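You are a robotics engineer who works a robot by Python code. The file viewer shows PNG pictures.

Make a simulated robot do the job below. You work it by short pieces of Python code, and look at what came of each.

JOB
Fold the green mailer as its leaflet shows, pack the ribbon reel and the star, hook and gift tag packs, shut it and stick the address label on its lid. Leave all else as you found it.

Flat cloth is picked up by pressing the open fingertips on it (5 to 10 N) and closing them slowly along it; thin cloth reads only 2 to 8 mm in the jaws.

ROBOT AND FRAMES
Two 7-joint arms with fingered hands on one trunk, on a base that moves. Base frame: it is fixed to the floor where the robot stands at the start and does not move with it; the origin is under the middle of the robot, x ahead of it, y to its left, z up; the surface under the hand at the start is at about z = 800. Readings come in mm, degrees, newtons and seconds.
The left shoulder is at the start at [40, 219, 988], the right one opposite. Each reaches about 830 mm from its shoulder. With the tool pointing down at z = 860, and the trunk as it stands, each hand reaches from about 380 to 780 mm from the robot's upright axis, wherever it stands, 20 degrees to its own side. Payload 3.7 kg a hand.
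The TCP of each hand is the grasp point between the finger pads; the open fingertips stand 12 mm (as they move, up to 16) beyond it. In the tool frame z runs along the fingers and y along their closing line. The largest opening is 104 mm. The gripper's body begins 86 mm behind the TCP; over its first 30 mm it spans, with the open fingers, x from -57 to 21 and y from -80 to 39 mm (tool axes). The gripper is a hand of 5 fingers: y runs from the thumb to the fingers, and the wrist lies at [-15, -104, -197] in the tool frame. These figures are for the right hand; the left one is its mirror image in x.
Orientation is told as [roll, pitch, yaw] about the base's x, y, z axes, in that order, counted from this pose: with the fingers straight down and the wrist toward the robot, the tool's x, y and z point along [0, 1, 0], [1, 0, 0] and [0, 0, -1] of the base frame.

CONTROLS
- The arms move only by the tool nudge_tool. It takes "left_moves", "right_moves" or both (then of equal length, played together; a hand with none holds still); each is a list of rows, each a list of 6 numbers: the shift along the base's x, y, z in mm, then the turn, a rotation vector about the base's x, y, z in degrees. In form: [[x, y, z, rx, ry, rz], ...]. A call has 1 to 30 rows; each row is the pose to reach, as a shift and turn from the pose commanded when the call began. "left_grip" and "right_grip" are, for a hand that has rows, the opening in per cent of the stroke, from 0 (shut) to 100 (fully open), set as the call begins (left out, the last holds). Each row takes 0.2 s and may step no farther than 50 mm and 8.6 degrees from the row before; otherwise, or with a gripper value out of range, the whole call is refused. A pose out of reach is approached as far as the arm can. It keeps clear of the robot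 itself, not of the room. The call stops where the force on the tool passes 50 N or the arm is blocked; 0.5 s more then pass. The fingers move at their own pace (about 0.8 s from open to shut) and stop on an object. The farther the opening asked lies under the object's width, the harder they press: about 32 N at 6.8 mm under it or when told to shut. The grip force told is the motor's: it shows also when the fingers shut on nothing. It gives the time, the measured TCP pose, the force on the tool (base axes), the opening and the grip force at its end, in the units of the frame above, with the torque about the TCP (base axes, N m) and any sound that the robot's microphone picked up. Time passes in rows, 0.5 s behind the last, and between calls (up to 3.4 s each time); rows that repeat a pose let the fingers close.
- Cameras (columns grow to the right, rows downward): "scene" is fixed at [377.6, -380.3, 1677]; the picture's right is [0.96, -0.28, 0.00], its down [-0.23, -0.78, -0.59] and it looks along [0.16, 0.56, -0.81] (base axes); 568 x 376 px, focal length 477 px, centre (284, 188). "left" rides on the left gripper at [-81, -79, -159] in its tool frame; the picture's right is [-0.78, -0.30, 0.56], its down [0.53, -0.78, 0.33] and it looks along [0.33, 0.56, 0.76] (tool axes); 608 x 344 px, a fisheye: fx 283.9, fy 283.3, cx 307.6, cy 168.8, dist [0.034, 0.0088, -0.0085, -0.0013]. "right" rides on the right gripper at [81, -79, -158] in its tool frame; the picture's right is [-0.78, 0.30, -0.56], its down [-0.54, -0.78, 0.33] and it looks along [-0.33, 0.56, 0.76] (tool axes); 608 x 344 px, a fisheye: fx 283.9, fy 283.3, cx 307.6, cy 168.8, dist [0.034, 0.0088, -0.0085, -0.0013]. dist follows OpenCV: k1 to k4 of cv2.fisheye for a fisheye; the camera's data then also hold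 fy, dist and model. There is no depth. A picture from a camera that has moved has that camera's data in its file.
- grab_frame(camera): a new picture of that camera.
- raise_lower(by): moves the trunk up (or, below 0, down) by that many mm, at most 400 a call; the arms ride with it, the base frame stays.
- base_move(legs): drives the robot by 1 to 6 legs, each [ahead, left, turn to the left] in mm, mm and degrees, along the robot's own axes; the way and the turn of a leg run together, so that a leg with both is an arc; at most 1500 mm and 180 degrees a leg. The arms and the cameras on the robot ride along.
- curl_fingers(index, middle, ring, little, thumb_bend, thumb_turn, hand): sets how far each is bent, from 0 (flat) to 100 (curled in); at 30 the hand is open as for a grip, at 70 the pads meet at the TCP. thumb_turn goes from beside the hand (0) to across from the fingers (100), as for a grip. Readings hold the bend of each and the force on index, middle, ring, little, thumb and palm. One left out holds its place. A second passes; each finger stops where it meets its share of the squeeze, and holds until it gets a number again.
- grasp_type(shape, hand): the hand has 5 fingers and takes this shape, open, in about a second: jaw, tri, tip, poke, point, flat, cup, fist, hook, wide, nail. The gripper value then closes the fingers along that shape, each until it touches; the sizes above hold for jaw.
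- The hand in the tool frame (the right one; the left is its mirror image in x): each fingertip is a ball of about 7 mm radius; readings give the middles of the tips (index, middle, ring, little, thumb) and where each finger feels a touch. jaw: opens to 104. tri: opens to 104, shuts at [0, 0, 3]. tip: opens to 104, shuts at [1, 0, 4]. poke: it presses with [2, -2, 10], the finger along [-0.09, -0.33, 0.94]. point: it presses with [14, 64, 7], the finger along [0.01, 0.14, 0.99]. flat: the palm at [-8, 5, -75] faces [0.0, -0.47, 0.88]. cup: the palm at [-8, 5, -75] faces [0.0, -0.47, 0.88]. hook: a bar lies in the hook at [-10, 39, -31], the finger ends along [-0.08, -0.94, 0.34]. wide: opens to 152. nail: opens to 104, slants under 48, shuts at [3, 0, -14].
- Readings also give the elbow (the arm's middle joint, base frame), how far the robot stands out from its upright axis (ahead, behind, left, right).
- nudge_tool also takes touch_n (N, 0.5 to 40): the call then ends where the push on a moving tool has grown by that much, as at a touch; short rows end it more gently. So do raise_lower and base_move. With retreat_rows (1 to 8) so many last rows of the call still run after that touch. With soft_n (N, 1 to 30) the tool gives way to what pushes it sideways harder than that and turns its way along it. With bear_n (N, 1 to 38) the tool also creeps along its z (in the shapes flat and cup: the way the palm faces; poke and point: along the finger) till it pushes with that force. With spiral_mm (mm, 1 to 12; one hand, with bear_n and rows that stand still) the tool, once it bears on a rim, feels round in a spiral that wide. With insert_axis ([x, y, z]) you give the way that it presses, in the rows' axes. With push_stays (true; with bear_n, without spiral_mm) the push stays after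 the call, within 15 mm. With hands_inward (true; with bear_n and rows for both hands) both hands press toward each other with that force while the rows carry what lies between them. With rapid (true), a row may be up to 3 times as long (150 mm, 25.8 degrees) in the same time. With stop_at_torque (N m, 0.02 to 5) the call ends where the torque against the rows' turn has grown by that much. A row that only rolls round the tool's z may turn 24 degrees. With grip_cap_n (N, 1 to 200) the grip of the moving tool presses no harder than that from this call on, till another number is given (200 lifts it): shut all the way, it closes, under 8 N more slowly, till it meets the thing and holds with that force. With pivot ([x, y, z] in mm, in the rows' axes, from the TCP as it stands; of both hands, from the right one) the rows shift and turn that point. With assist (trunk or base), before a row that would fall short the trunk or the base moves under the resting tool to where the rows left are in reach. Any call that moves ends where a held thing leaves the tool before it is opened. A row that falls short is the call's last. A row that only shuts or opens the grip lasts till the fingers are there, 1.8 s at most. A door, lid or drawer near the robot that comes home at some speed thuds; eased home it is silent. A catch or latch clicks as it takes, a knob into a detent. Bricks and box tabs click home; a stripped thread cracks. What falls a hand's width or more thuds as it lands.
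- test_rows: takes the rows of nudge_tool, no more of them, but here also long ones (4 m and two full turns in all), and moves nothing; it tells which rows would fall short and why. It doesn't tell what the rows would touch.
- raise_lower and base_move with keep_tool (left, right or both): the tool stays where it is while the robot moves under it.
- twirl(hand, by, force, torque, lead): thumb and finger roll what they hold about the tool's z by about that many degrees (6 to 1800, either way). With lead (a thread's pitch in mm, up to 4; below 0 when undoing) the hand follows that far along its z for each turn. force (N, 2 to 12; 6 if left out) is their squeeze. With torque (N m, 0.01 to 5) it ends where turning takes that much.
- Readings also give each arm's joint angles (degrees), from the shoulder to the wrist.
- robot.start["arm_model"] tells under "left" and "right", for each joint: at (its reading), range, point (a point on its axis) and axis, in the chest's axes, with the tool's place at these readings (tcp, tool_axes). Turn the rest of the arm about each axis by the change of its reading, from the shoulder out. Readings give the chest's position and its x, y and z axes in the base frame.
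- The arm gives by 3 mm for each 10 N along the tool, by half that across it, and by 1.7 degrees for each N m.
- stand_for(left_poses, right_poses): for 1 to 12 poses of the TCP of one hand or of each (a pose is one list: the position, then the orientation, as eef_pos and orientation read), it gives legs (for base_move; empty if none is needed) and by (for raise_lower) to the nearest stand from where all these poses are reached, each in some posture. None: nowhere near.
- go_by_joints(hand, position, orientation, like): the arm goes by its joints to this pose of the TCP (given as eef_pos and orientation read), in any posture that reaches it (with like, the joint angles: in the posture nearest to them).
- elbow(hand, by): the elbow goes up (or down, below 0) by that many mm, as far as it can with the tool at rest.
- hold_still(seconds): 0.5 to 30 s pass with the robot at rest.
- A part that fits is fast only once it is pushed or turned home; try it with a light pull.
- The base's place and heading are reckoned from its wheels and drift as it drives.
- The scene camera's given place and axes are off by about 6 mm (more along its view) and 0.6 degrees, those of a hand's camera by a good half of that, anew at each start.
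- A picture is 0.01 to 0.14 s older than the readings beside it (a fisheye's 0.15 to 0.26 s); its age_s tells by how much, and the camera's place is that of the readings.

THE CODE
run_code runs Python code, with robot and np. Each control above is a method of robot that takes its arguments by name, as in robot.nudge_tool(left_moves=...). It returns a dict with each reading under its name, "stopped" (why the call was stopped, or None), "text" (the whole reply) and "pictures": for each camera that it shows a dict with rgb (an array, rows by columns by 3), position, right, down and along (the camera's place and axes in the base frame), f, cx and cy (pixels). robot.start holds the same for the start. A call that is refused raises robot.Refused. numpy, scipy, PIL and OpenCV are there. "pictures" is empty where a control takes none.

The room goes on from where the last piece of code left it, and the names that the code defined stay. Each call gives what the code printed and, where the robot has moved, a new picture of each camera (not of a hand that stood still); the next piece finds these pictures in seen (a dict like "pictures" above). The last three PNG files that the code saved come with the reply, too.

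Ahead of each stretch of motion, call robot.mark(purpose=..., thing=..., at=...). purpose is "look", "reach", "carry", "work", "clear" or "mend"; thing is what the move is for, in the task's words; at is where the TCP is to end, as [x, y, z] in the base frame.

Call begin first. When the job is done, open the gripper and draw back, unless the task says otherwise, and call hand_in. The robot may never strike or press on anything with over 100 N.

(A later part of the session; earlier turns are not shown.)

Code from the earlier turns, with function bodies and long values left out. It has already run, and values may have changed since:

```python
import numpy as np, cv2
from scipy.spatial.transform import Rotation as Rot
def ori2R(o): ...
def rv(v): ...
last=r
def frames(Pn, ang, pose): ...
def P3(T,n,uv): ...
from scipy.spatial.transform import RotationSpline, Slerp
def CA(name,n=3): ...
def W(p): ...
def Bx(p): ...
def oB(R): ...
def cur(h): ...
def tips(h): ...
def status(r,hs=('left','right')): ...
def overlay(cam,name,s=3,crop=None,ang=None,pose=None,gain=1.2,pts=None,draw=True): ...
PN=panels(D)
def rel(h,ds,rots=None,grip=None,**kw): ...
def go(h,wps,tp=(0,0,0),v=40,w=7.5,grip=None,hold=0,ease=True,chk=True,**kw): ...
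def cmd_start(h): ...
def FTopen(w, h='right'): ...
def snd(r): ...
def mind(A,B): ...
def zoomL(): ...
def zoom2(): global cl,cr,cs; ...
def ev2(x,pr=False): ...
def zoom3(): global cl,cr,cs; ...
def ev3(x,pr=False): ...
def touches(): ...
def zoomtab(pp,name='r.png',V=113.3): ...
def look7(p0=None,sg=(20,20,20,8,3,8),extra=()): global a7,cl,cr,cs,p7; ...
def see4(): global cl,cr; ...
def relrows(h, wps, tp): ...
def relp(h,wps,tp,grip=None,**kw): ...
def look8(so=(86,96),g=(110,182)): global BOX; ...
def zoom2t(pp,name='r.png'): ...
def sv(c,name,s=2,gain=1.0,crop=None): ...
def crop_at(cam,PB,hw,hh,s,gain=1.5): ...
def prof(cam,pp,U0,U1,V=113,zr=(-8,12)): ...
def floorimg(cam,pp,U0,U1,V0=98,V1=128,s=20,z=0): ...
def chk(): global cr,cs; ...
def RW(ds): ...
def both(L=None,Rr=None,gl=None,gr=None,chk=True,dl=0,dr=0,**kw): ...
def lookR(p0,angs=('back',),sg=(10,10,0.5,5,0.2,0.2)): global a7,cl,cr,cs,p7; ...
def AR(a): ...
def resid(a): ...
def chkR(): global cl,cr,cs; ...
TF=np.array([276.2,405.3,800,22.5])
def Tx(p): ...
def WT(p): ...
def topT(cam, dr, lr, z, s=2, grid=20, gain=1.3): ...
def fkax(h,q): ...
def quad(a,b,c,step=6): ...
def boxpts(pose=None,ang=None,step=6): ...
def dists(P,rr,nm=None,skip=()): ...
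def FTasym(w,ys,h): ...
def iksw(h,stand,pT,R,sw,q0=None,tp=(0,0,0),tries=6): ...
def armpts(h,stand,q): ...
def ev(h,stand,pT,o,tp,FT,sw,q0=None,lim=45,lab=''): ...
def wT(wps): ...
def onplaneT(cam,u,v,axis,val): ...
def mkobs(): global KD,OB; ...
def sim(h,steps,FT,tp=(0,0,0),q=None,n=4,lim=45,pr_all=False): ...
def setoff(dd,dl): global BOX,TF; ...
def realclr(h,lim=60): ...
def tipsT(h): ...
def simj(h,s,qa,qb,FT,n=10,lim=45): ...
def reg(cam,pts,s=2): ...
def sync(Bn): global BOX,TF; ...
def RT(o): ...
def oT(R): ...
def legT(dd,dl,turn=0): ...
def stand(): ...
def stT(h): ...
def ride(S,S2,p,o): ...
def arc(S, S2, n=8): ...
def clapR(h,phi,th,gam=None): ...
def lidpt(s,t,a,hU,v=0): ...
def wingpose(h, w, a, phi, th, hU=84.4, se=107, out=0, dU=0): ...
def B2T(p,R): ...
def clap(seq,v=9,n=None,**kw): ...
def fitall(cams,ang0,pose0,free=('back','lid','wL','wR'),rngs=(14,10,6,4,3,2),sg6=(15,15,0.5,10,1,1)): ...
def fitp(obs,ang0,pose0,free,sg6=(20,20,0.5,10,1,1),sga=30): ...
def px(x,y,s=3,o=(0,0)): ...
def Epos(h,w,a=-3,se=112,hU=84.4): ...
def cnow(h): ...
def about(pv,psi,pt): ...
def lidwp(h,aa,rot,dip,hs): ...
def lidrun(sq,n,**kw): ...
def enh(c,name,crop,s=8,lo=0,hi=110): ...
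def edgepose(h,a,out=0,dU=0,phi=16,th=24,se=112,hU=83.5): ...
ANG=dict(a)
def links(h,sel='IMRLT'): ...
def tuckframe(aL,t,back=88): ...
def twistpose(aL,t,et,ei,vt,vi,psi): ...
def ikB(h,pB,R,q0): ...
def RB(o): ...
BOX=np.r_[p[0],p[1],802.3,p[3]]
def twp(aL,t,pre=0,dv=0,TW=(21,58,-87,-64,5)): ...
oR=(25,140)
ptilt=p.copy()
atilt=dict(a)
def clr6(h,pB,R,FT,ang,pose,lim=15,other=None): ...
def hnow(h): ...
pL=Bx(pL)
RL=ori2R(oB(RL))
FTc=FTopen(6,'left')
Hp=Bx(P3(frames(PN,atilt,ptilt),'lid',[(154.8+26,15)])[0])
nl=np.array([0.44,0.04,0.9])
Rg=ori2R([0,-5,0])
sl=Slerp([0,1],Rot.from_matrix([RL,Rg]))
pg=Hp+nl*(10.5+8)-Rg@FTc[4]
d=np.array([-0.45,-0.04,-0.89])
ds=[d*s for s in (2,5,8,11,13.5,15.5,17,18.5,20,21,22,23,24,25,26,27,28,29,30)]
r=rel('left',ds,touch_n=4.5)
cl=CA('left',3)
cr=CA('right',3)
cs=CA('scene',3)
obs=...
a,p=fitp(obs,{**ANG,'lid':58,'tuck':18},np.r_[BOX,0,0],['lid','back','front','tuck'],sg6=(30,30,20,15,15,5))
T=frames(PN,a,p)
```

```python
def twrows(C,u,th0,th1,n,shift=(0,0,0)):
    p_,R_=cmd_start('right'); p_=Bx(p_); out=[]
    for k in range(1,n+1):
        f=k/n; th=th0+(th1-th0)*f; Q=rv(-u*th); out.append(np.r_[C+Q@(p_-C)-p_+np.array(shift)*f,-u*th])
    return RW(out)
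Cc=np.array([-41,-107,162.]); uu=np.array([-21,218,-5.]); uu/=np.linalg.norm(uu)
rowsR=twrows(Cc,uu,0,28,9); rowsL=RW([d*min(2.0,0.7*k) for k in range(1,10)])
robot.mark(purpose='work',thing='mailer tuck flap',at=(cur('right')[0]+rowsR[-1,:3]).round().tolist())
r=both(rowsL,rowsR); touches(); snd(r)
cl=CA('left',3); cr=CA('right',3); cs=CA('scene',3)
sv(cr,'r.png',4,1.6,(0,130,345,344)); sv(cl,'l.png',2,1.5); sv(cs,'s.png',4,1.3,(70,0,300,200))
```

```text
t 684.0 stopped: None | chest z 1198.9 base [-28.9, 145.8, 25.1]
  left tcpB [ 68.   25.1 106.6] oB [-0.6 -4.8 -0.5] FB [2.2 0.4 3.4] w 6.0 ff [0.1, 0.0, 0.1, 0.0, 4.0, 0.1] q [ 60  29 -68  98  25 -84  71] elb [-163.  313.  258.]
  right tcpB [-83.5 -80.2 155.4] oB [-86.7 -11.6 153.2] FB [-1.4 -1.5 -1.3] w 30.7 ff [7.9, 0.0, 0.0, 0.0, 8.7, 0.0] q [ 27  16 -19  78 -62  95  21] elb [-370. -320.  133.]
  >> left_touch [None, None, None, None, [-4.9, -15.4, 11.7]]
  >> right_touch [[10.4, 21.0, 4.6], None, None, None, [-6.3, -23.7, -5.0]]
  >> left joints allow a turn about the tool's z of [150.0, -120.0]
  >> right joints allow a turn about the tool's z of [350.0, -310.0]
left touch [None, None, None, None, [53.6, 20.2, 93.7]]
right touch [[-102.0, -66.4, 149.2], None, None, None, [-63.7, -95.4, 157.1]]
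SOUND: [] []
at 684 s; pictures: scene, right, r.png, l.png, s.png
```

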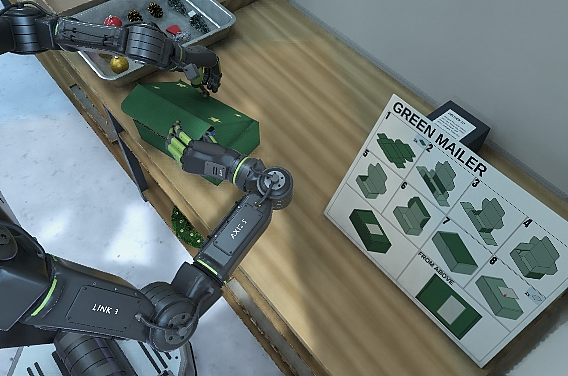

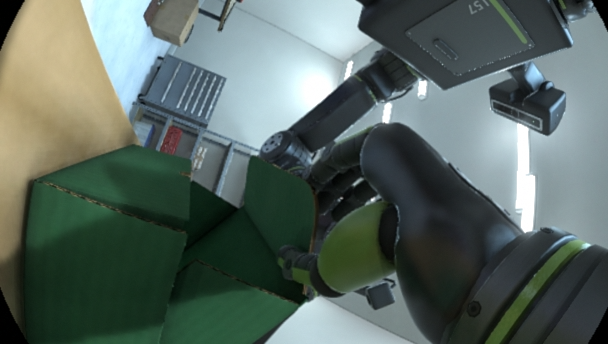

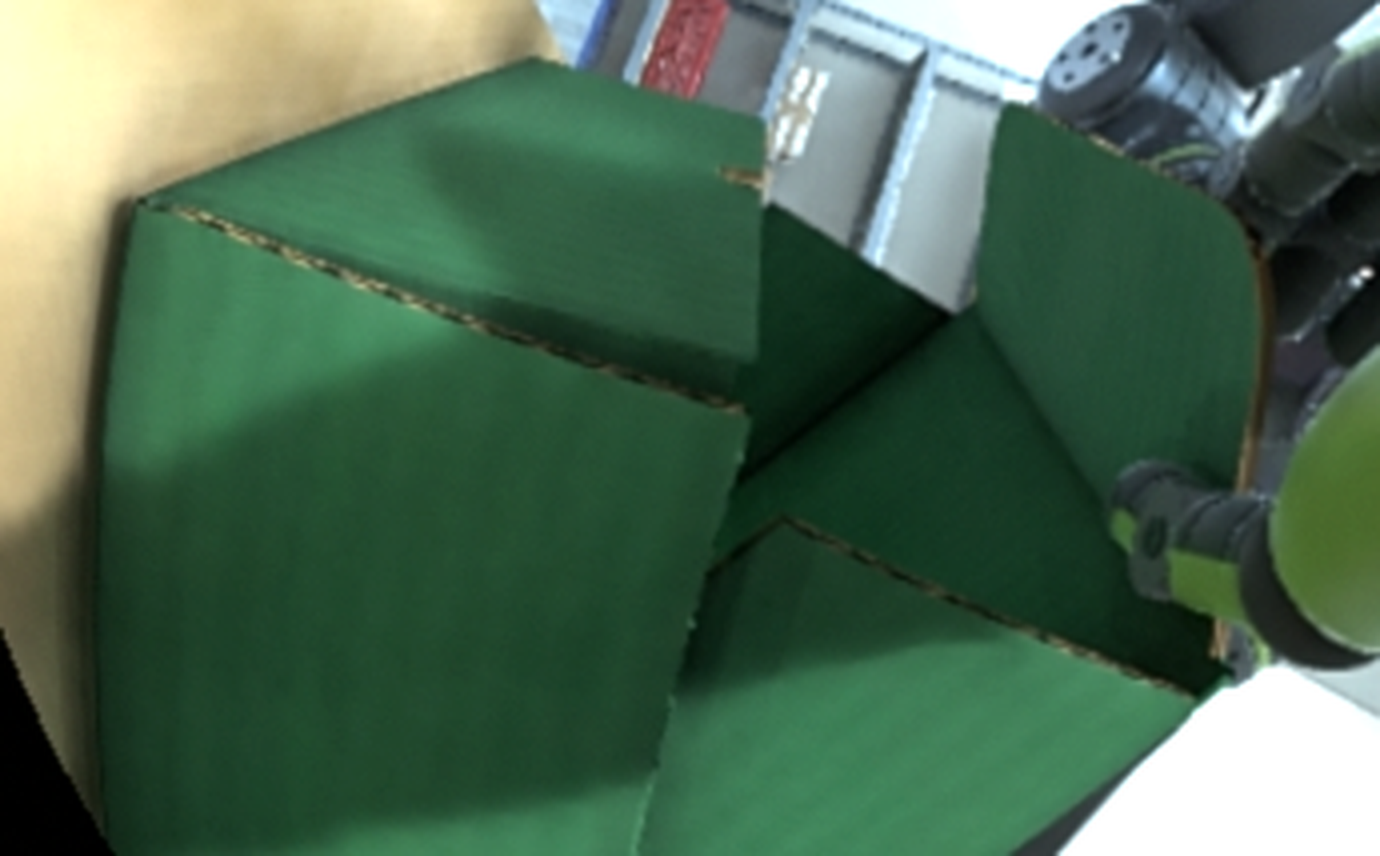

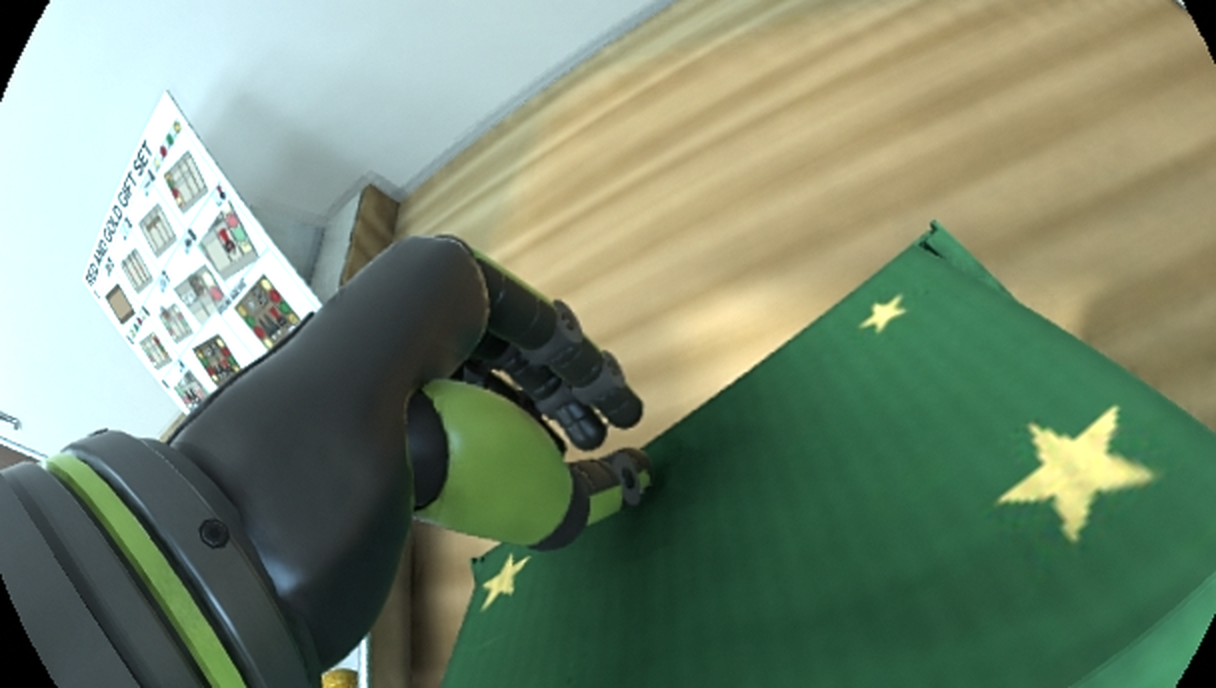

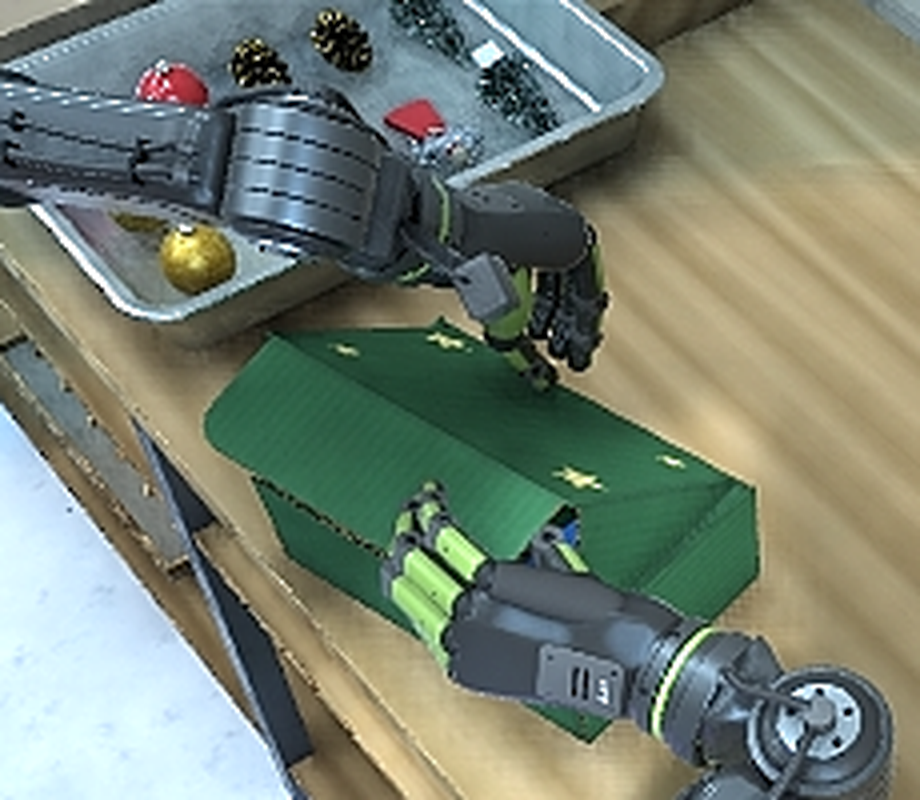

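```python
Rb=rv([0,0,BOX[3]]); print('torque B',np.array(last['right_ft_torque'])@Rb, 'cam',Bx(cr['position']))
oR=(0,130)
obs=[(cr,'base',(-80,-122),px(137,200,4,oR)),(cr,'base',(-80,121),px(533,58,4,oR)),(cr,'soR',(-77.8,-197.5),px(748,410,4,oR)),(cr,'front',(-154.6,117),px(766,118,4,oR)),
(cr,'wR',(276.8,-177.6),px(785,518,4,oR)),(cr,'wR',(299.8,-109.8),px(1200,698,4,oR)),(cr,'wL',(299.8,109.8),px(950,315,4,oR)),
(cr,'tuck',(376,92),px(1003,103,4,oR)),(cr,'tuck',(376,-92),px(1228,212,4,oR)),
(cl,'soR',(80,-198),px(936,221,2)),(cl,'soL',(80,198),px(473,560,2))]
a,p=fitp(obs,{**ANG,'lid':57,'tuck':47},np.r_[BOX,0,0],['lid','back','front','tuck'],sg6=(30,30,5,15,5,5))
T=frames(PN,a,p)
for n in('base','lid','tuck'): print(n,Bx(P3(T,n,PN[n][3])).round().tolist())
for k in (0,4):
    P_=W(tips('right')[k]); print(k,((P_-T['tuck'][1])@T['tuck'][0]).round(1)-[306.8,0,0])
cc=Bx(P3(T,'tuck',[(306.8,-90),(306.8,90)])); Cc=cc[0]; uu=(cc[1]-cc[0])/180
p_,R_=cur('right'); p_=Bx(p_); R_=ori2R(oB(R_)); FT=np.array(last['right_fingertips']); q=np.array(last['right_joint angles'])
for th in (0,15,25,35,45):
    Q=rv(-uu*th); pB=Cc+Q@(p_-Cc); R=Q@R_; q,e,pts,ds=ikB('right',pB,R,q)
    print(th,'cam',(pB+R@[81,-79,-158]).round(),'wr',pts[5].round(),q.round(),'e%.0f'%e,clr6('right',pB,R,FT,{**a,'tuck':a['tuck']+th},p,14,hnow('left')),{k:v for k,v in ds.items() if v[0]<50})
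```

```text
torque B [0.2 0.3 0.1] cam [-105.  -256.4   69.4]
dpose [ 1.8 -0.5  2.1] 4.5 tilt [-1.4 -1.5] {'lid': 57.9, 'back': 89.3, 'front': 85.3, 'tuck': 49.2} res [-0.  -3.7  0.1 -2.2 -0.  -0.  -0.8 -0.1 -0.6 -0.5  0.1  0.3  1.1 -0.1 -2.2 -1.5  0.7  1.3 -2.  -6.6 -0.6 -3.9]
base [[-66.0, -127.0, 3.0], [-85.0, 114.0, -3.0], [70.0, 126.0, 1.0], [89.0, -115.0, 7.0]]
lid [[87.0, -102.0, 84.0], [-43.0, -110.0, 163.0], [-60.0, 109.0, 157.0], [70.0, 117.0, 78.0]]
tuck [[-43.0, -105.0, 163.0], [-92.0, -110.0, 147.0], [-106.0, -105.0, 143.0], [-112.0, -91.0, 140.0], [-126.0, 78.0, 136.0], [-121.0, 93.0, 137.0], [-108.0, 100.0, 142.0], [-60.0, 104.0, 157.0]]
0 [ 56.1 -59.9  -9.3]
4 [ 20.5 -85.4   5.7]
0 cam [-100. -254.   69.] wr [ -76. -304.  160.] [ 27.  16. -19.  77. -62.  95.  21.] e0 {'lid': (14, 'T3', [316, -85]), 'tuck': (-4, 'T2', [332, -106])} {}
15 cam [ -73. -252.   55.] wr [ -72. -304.  148.] [ 27.  15. -18.  74. -65.  98.   4.] e0 {'lid': (14, 'T3', [311, -85]), 'tuck': (-4, 'T2', [332, -106]), 'wR': (12, 'T2', [313, -135])} {}
25 cam [ -53. -250.   49.] wr [ -68. -304.  141.] [ 28.  14. -18.  72. -67. 100.  -8.] e0 {'lid': (14, 'T3', [307, -85]), 'tuck': (-4, 'T2', [332, -106]), 'wR': (8, 'T2', [309, -136])} {}
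35 cam [ -32. -249.   47.] wr [ -63. -303.  134.] [ 29.  14. -18.  69. -69. 101. -20.] e0 {'lid': (14, 'T3', [303, -85]), 'tuck': (-4, 'T2', [332, -106]), 'wR': (4, 'T2', [304, -136])} {}
45 cam [ -12. -247.   49.] wr [ -56. -303.  128.] [ 30.  13. -18.  66. -71. 102. -32.] e0 {'lid': (13, 'T3', [300, -85]), 'tuck': (-4, 'T2', [332, -106]), 'wR': (0, 'T2', [300, -135])} {}
at 684 s; pictures: none, as the robot has not moved
```

```python
rowsR=twrows(Cc,uu,0,41,12,shift=(1.5,0,3))
robot.mark(purpose='work',thing='mailer tuck flap',at=(cur('right')[0]+rowsR[-1,:3]).round().tolist())
r=both(None,rowsR); status(last,('left',)); touches(); snd(r); print('torque B',np.array(last['right_ft_torque'])@Rb)
cl=CA('left',3); cr=CA('right',3); cs=CA('scene',3)
sv(cr,'r.png',3,1.6,(0,0,400,344)); sv(cl,'l.png',2,1.5); sv(cs,'s.png',4,1.3,(70,0,300,200))
```

```text
t 686.9 stopped: None | chest z 1198.9 base [-28.9, 145.9, 25.1]
  right tcpB [-68.5 -78.2 134.6] oB [-108.    23.4  151.7] FB [-1.4  0.  -0.4] w 31.8 ff [8.8, 0.1, 0.1, 0.0, 21.8, 0.0] q [ 29  13 -18  68 -71 101 -26] elb [-356. -301.  138.]
  >> left_touch [None, None, None, None, [-2.2, -12.5, 12.4]]
  >> right_touch [[9.3, 20.7, 3.8], None, None, None, [-2.9, -25.7, -5.9]]
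  >> right joints allow a turn about the tool's z of [270.0, -130.0]
t 686.9 stopped: None | chest z 1198.9 base [-28.9, 145.9, 25.1]
  left tcpB [ 67.8  26.3 105.4] oB [-0.6 -4.8 -0.3] FB [ 2.5 -1.3  2.8] w 6.9 ff [0.1, 0.0, 0.1, 0.1, 2.8, 0.0] q [ 60  29 -68  98  25 -84  71] elb [-162.  316.  258.]
  >> left_touch [None, None, None, None, [-2.2, -12.5, 12.4]]
  >> right_touch [[9.3, 20.7, 3.8], None, None, None, [-2.9, -25.7, -5.9]]
  >> right joints allow a turn about the tool's z of [270.0, -130.0]
left touch [None, None, None, None, [56.3, 24.0, 92.0]]
right touch [[-79.5, -65.0, 119.3], None, None, None, [-51.2, -94.9, 145.7]]
SOUND: [] []
torque B [0.2 0.4 0.1]
at 687 s; pictures: scene, right, r.png, l.png, s.png
```

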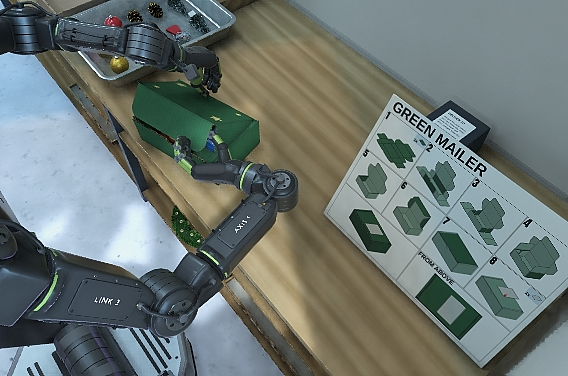

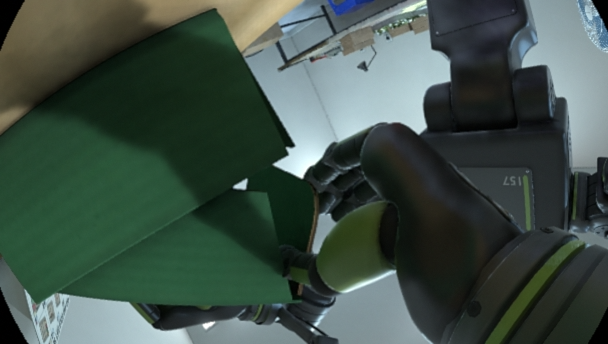

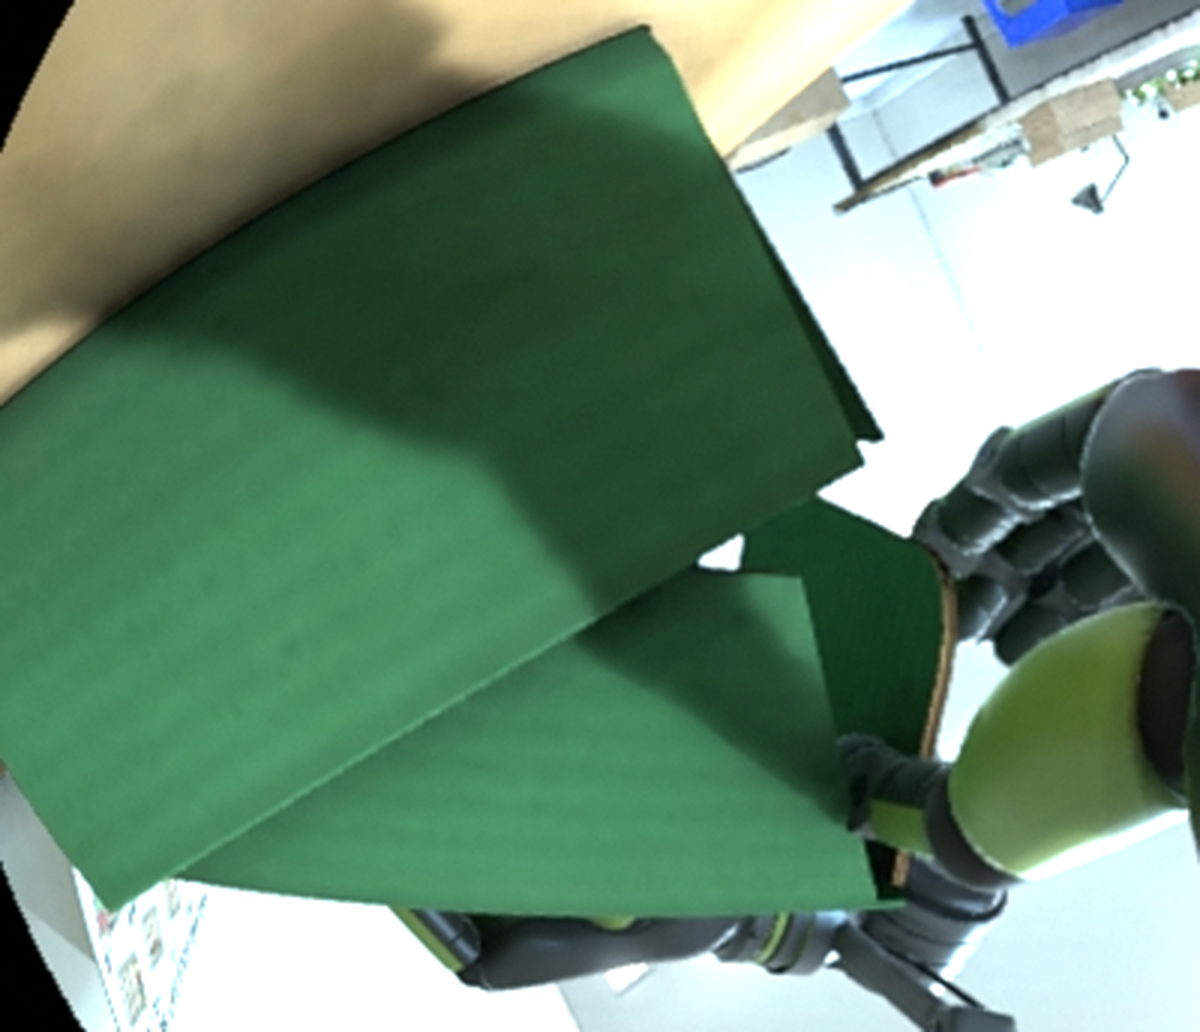

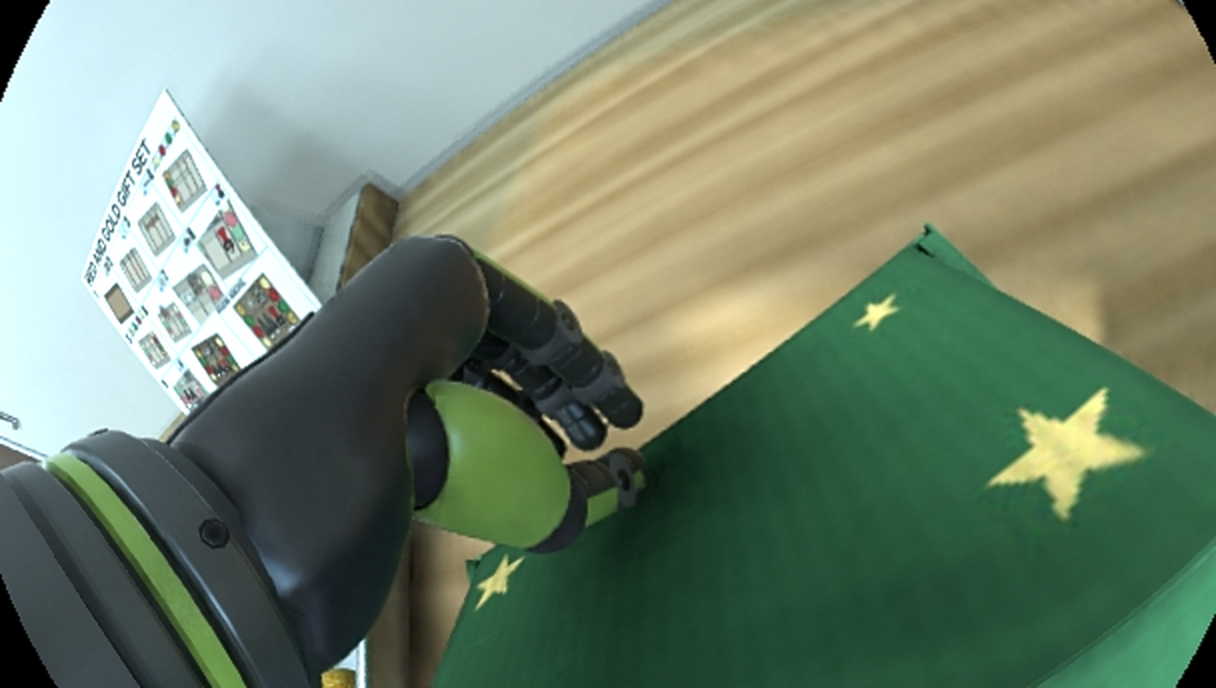

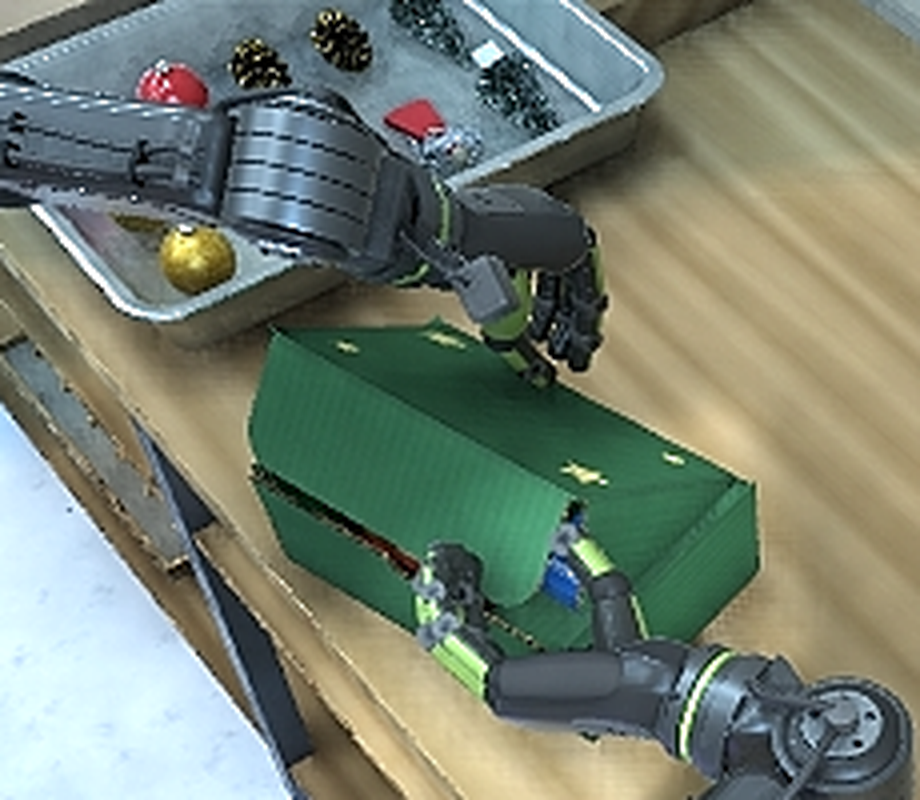

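```python
rowsR=twrows(Cc+[1.5,0,3],uu,0,-46,8,shift=(-1,0,-2))
robot.mark(purpose='clear',thing='mailer tuck flap',at=(cur('right')[0]+rowsR[-1,:3]).round().tolist())
r=both(None,rowsR); status(last,('left',)); touches(); print('torque B',np.array(last['right_ft_torque'])@Rb)
cl=CA('left',3); cr=CA('right',3); cs=CA('scene',3)
sv(cr,'r.png',4,1.6,(0,130,345,344)); sv(cl,'l.png',2,1.5); sv(cs,'s.png',4,1.3,(70,0,300,200))
```

```text
t 689.0 stopped: None | chest z 1198.9 base [-28.9, 145.8, 25.1]
  right tcpB [-84.8 -79.1 160.7] oB [-84.  -15.2 152.9] FB [-0.3  0.3  0.1] w 31.5 ff [1.3, 0.0, 0.1, 0.1, 0.6, 0.0] q [ 28  17 -20  79 -61  94  26] elb [-370. -322.  137.]
  >> right_touch [[10.4, 18.9, 5.7], None, None, None, [-8.3, -20.3, -2.3]]
  >> right joints allow a turn about the tool's z of [350.0, -320.0]
t 689.0 stopped: None | chest z 1198.9 base [-28.9, 145.8, 25.1]
  left tcpB [ 66.7  24.  104. ] oB [-0.5 -4.8 -0.3] FB [-0.5 -0.5 -0.2] w 7.4 ff [0.0, 0.1, 0.0, 0.0, 0.0, 0.1] q [ 60  29 -68  98  25 -84  71] elb [-162.  316.  258.]
  >> right_touch [[10.4, 18.9, 5.7], None, None, None, [-8.3, -20.3, -2.3]]
  >> right joints allow a turn about the tool's z of [350.0, -320.0]
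right touch [[-101.5, -65.4, 155.1], None, None, None, [-66.0, -90.3, 163.6]]
torque B [0. 0. 0.]
at 689 s; pictures: scene, right, r.png, l.png, s.png
```

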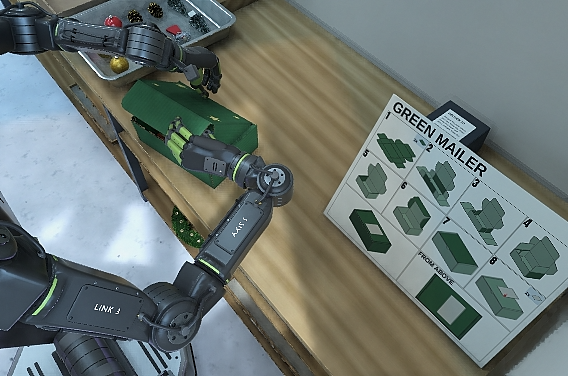

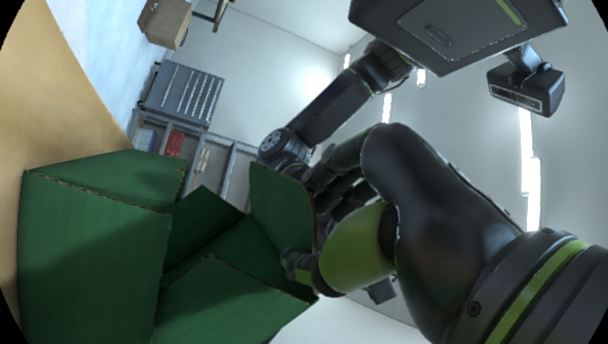

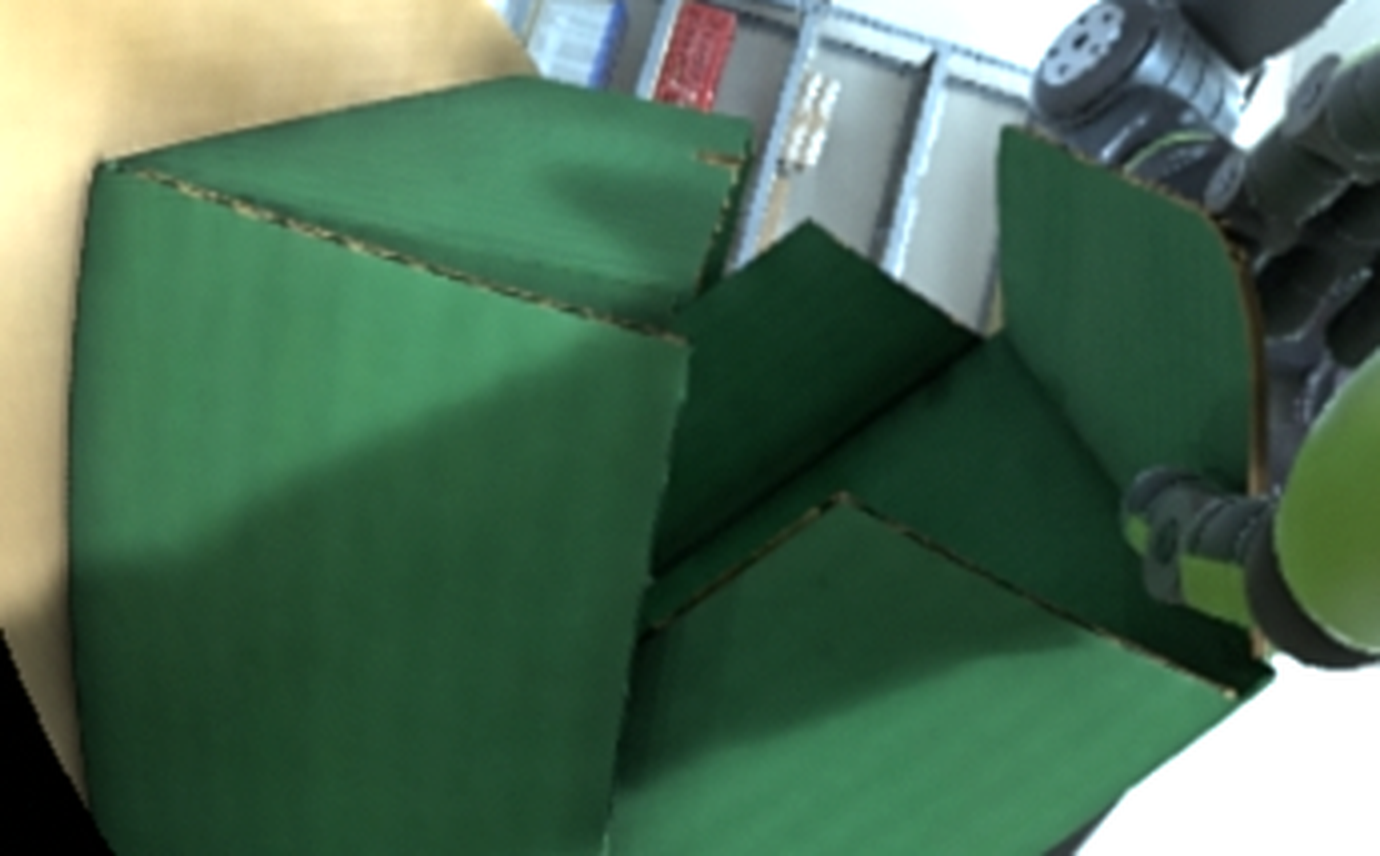

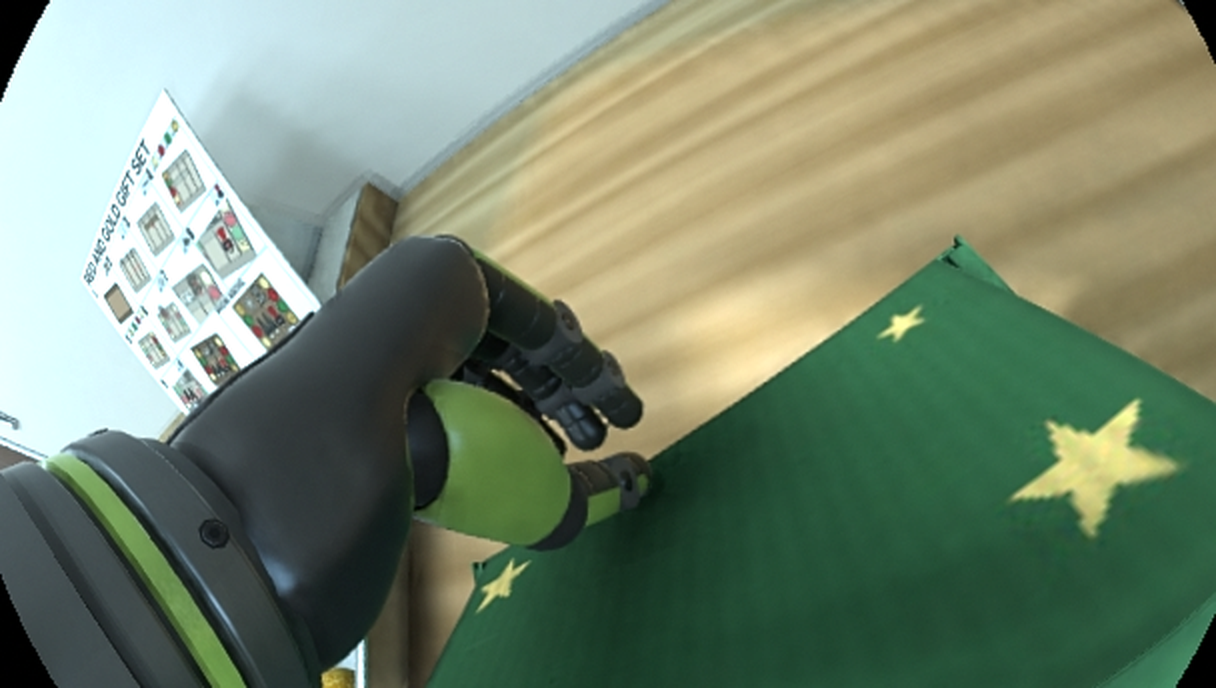

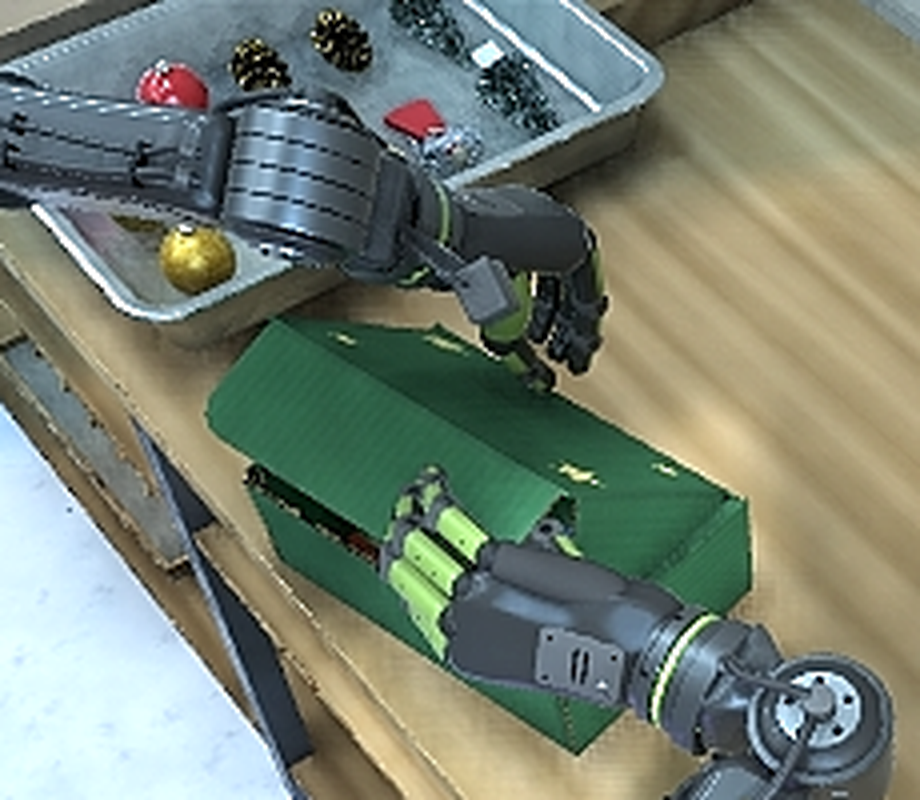

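```python
oR=(0,130)
obs=[(cr,'base',(-80,-122),px(97,163,4,oR)),(cr,'base',(-80,121),px(510,75,4,oR)),(cr,'soR',(-77.8,-197.5),px(690,342,4,oR)),(cr,'front',(-154.6,117),px(754,120,4,oR)),
(cr,'wR',(276.8,-177.6),px(843,493,4,oR)),(cr,'wR',(299.8,-109.8),px(1238,696,4,oR)),(cr,'wL',(299.8,109.8),px(985,340,4,oR)),(cr,'wL',(276.8,177.6),px(810,217,4,oR)),
(cr,'tuck',(376,92),px(1003,125,4,oR)),(cr,'tuck',(376,-92),px(1218,222,4,oR)),
(cl,'soR',(81,-198),px(958,235,2)),(cl,'soL',(81,198),px(474,565,2))]
a,p=fitp(obs,{**ANG,'lid':54,'tuck':52},np.r_[BOX[:2],803,BOX[3],0,0],['lid','back','front','tuck'],sg6=(30,30,0.5,15,0.3,0.3))
print('T',Tx(p[:3]).round(),p[3]-TF[3])
BOX=np.array(p[:4]); ANG.update({k:float(a[k]) for k in('lid','back','front','tuck')})
T=frames(PN,ANG,BOX)
for n in('lid','tuck'): print(n,Bx(P3(T,n,PN[n][3])).round().tolist())
for k in (0,4):
    P_=W(tips('right')[k]); print(k,((P_-T['tuck'][1])@T['tuck'][0]).round(1)-[306.8,0,0])
print('L thumb',((W(tips('left')[4])-T['lid'][1])@T['lid'][0]).round(1)-[154.8,0,0],tips('left').round())
print(Tx(P3(T,'base',PN['base'][3])).round())
overlay(cr,'r.png',4,(0,130,345,344),gain=1.5); overlay(cl,'l.png',2,None,gain=1.5)
```

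```text
dpose [-8.8  1.7  0.4] 3.3 tilt [-0.3 -0.1] {'lid': 51.7, 'back': 89.6, 'front': 85.5, 'tuck': 58.4} res [ 0.7 -3.2  4.2 -2.2 -0.7  0.1  0.4  0.1 -0.2 -0.2  0.4  0.4  0.5 -0.5 -0.7  0.1 -0.6 -0.6  0.3  0.6 -1.3 -3.8 -0.1 -2.8]
T [108. -44.   3.] 13.768291791596532
lid [[78.0, -110.0, 77.0], [-40.0, -110.0, 172.0], [-40.0, 110.0, 172.0], [78.0, 110.0, 77.0]]
tuck [[-40.0, -105.0, 172.0], [-89.0, -105.0, 155.0], [-102.0, -99.0, 150.0], [-107.0, -85.0, 148.0], [-107.0, 85.0, 148.0], [-102.0, 99.0, 150.0], [-89.0, 105.0, 155.0], [-40.0, 105.0, 172.0]]
0 [ 59.1 -61.2  -8.4]
4 [ 23.3 -85.5   9.4]
L thumb [24.8 18.8 -9.3] [[ 87.  11. 101.]
 [ 88.  28. 100.]
 [ 89.  44. 105.]
 [ 90.  60. 117.]
 [ 65.  19. 100.]]
[[  61. -179.    3.]
 [   4.   55.    3.]
 [ 155.   92.    3.]
 [ 212. -142.    3.]]
at 689 s; pictures: r.png, l.png
```

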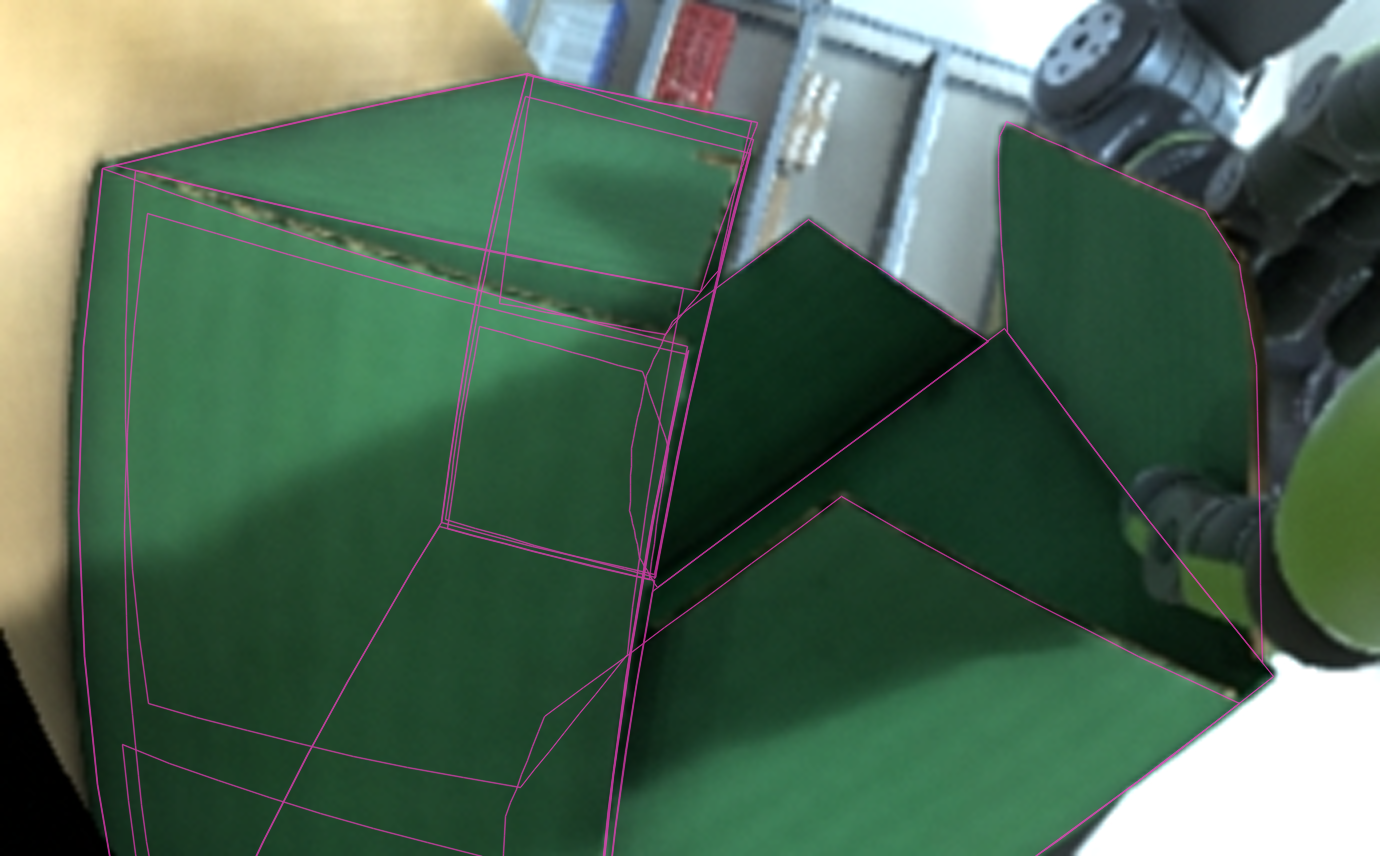

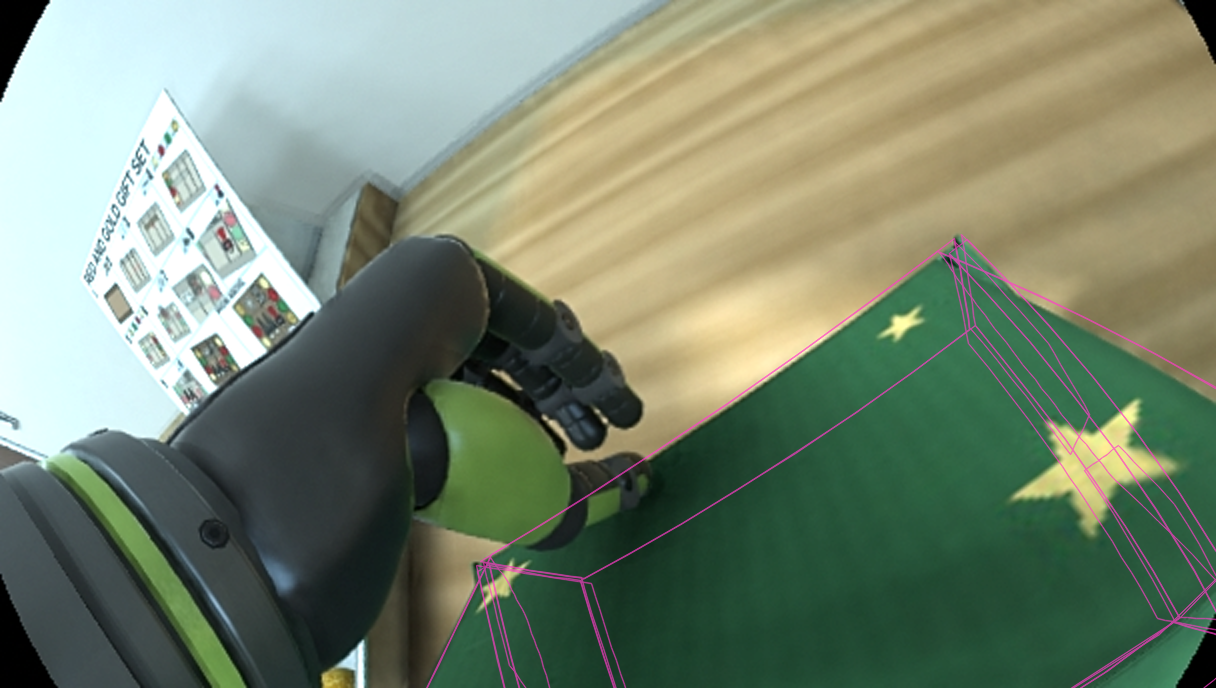

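```python
def FTw_(w,h='right'):
    F=FTopen(w,h).copy(); F[:,2]-=3; F[4,1]-=1; return F
def thumbc(aL,t,lev,gap=0,v=5):
    C,e,n=tuckframe(aL,t,back=89.6); return C+lev*e+(10.5+gap)*n+[0,v,0]
def pinchpose(aL,t,pitch,lev=45,gap=0,w=46,yaw=0,v=5):
    R=ori2R([0,pitch,yaw]); F=FTw_(w); return thumbc(aL,t,lev,gap,v)-R@F[4],R,F
oth=hnow('left'); q=np.array(last['right_joint angles']); B0=np.r_[BOX,0,0]
for aL,t,pitch,gap in((50,55,-45,25),(50,55,-45,0),(52,80,-42,0),(54,105,-38,0),(62,105,-43,0),(68,103,-46,0)):
    pB,R,F=pinchpose(aL,t,pitch,gap=gap); q,e,pts,ds=ikB('right',pB,R,q); an={**ANG,'lid':aL+0.4,'tuck':t}
    T=frames(PN,an,BOX); fl=((W(pB+R@F[0])-T['lid'][1])@T['lid'][0]).round()-[155,0,0]
    print(aL,t,pB.round(),q.round(),'e%.0f'%e,'wr',pts[5].round(),'elb',pts[3].round(),'idx',fl,'tip',Bx(P3(T,'tuck',[(378,0)])[0]).round(),clr6('right',pB,R,F,an,B0,10,oth),{k:v for k,v in ds.items() if v[0]<50})
```

```text
50 55 [-71.   5. 222.] [-11. -23. -41. 128. -39. -48.   5.] e0 wr [-284.  -10.  288.] elb [-517.  -40.  112.] idx [200.  11. -45.] tip [-107.    0.  156.] {'hand': (-5, 'I1', 'wrist')} {}
50 55 [-64.   5. 198.] [-12. -21. -39. 125. -39. -44.   8.] e0 wr [-277.  -10.  264.] elb [-523.  -48.  109.] idx [179.  11. -31.] tip [-107.    0.  156.] {'tuck': (0, 'T3', [352, 5]), 'hand': (3, 'I1', 'wrist')} {}
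52 80 [-60.   5. 172.] [-12. -21. -38. 122. -38. -44.   8.] e0 wr [-270.  -10.  249.] elb [-524.  -50.  108.] idx [158.  11. -18.] tip [-94.  -0. 123.] {'lid': (9, 'M3', [313, -6]), 'tuck': (0, 'T3', [352, 5]), 'hand': (15, 'I1', 'wrist')} {}
54 105 [-47.   5. 151.] [ -9. -22. -35. 118. -36. -46.   8.] e0 wr [-251.  -10.  242.] elb [-509.  -49.  108.] idx [132.  11. -13.] tip [-70.  -0. 100.] {'lid': (3, 'M3', [287, -6]), 'tuck': (0, 'T3', [352, 5]), 'hand': (18, 'L1', 'cam')} {}
62 105 [-55.   5. 131.] [-14. -19. -35. 117. -40. -34.  13.] e0 wr [-266.  -10.  204.] elb [-539.  -56.  106.] idx [129.  11. -12.] tip [-72.  -0.  79.] {'lid': (2, 'M3', [284, -6]), 'tuck': (0, 'T3', [352, 5]), 'hand': (40, 'I1', 'wrist')} {}
68 103 [-60.   5. 117.] [-18. -19. -33. 115. -43. -25.  16.] e0 wr [-275.  -10.  179.] elb [-557.  -53.  109.] idx [127.  11. -11.] tip [-74.  -0.  64.] {'front': (8, 'T3', [-169, 5]), 'lid': (1, 'M3', [282, -6]), 'tuck': (0, 'T3', [352, 5])} {}
at 689 s; pictures: none, as the robot has not moved
```

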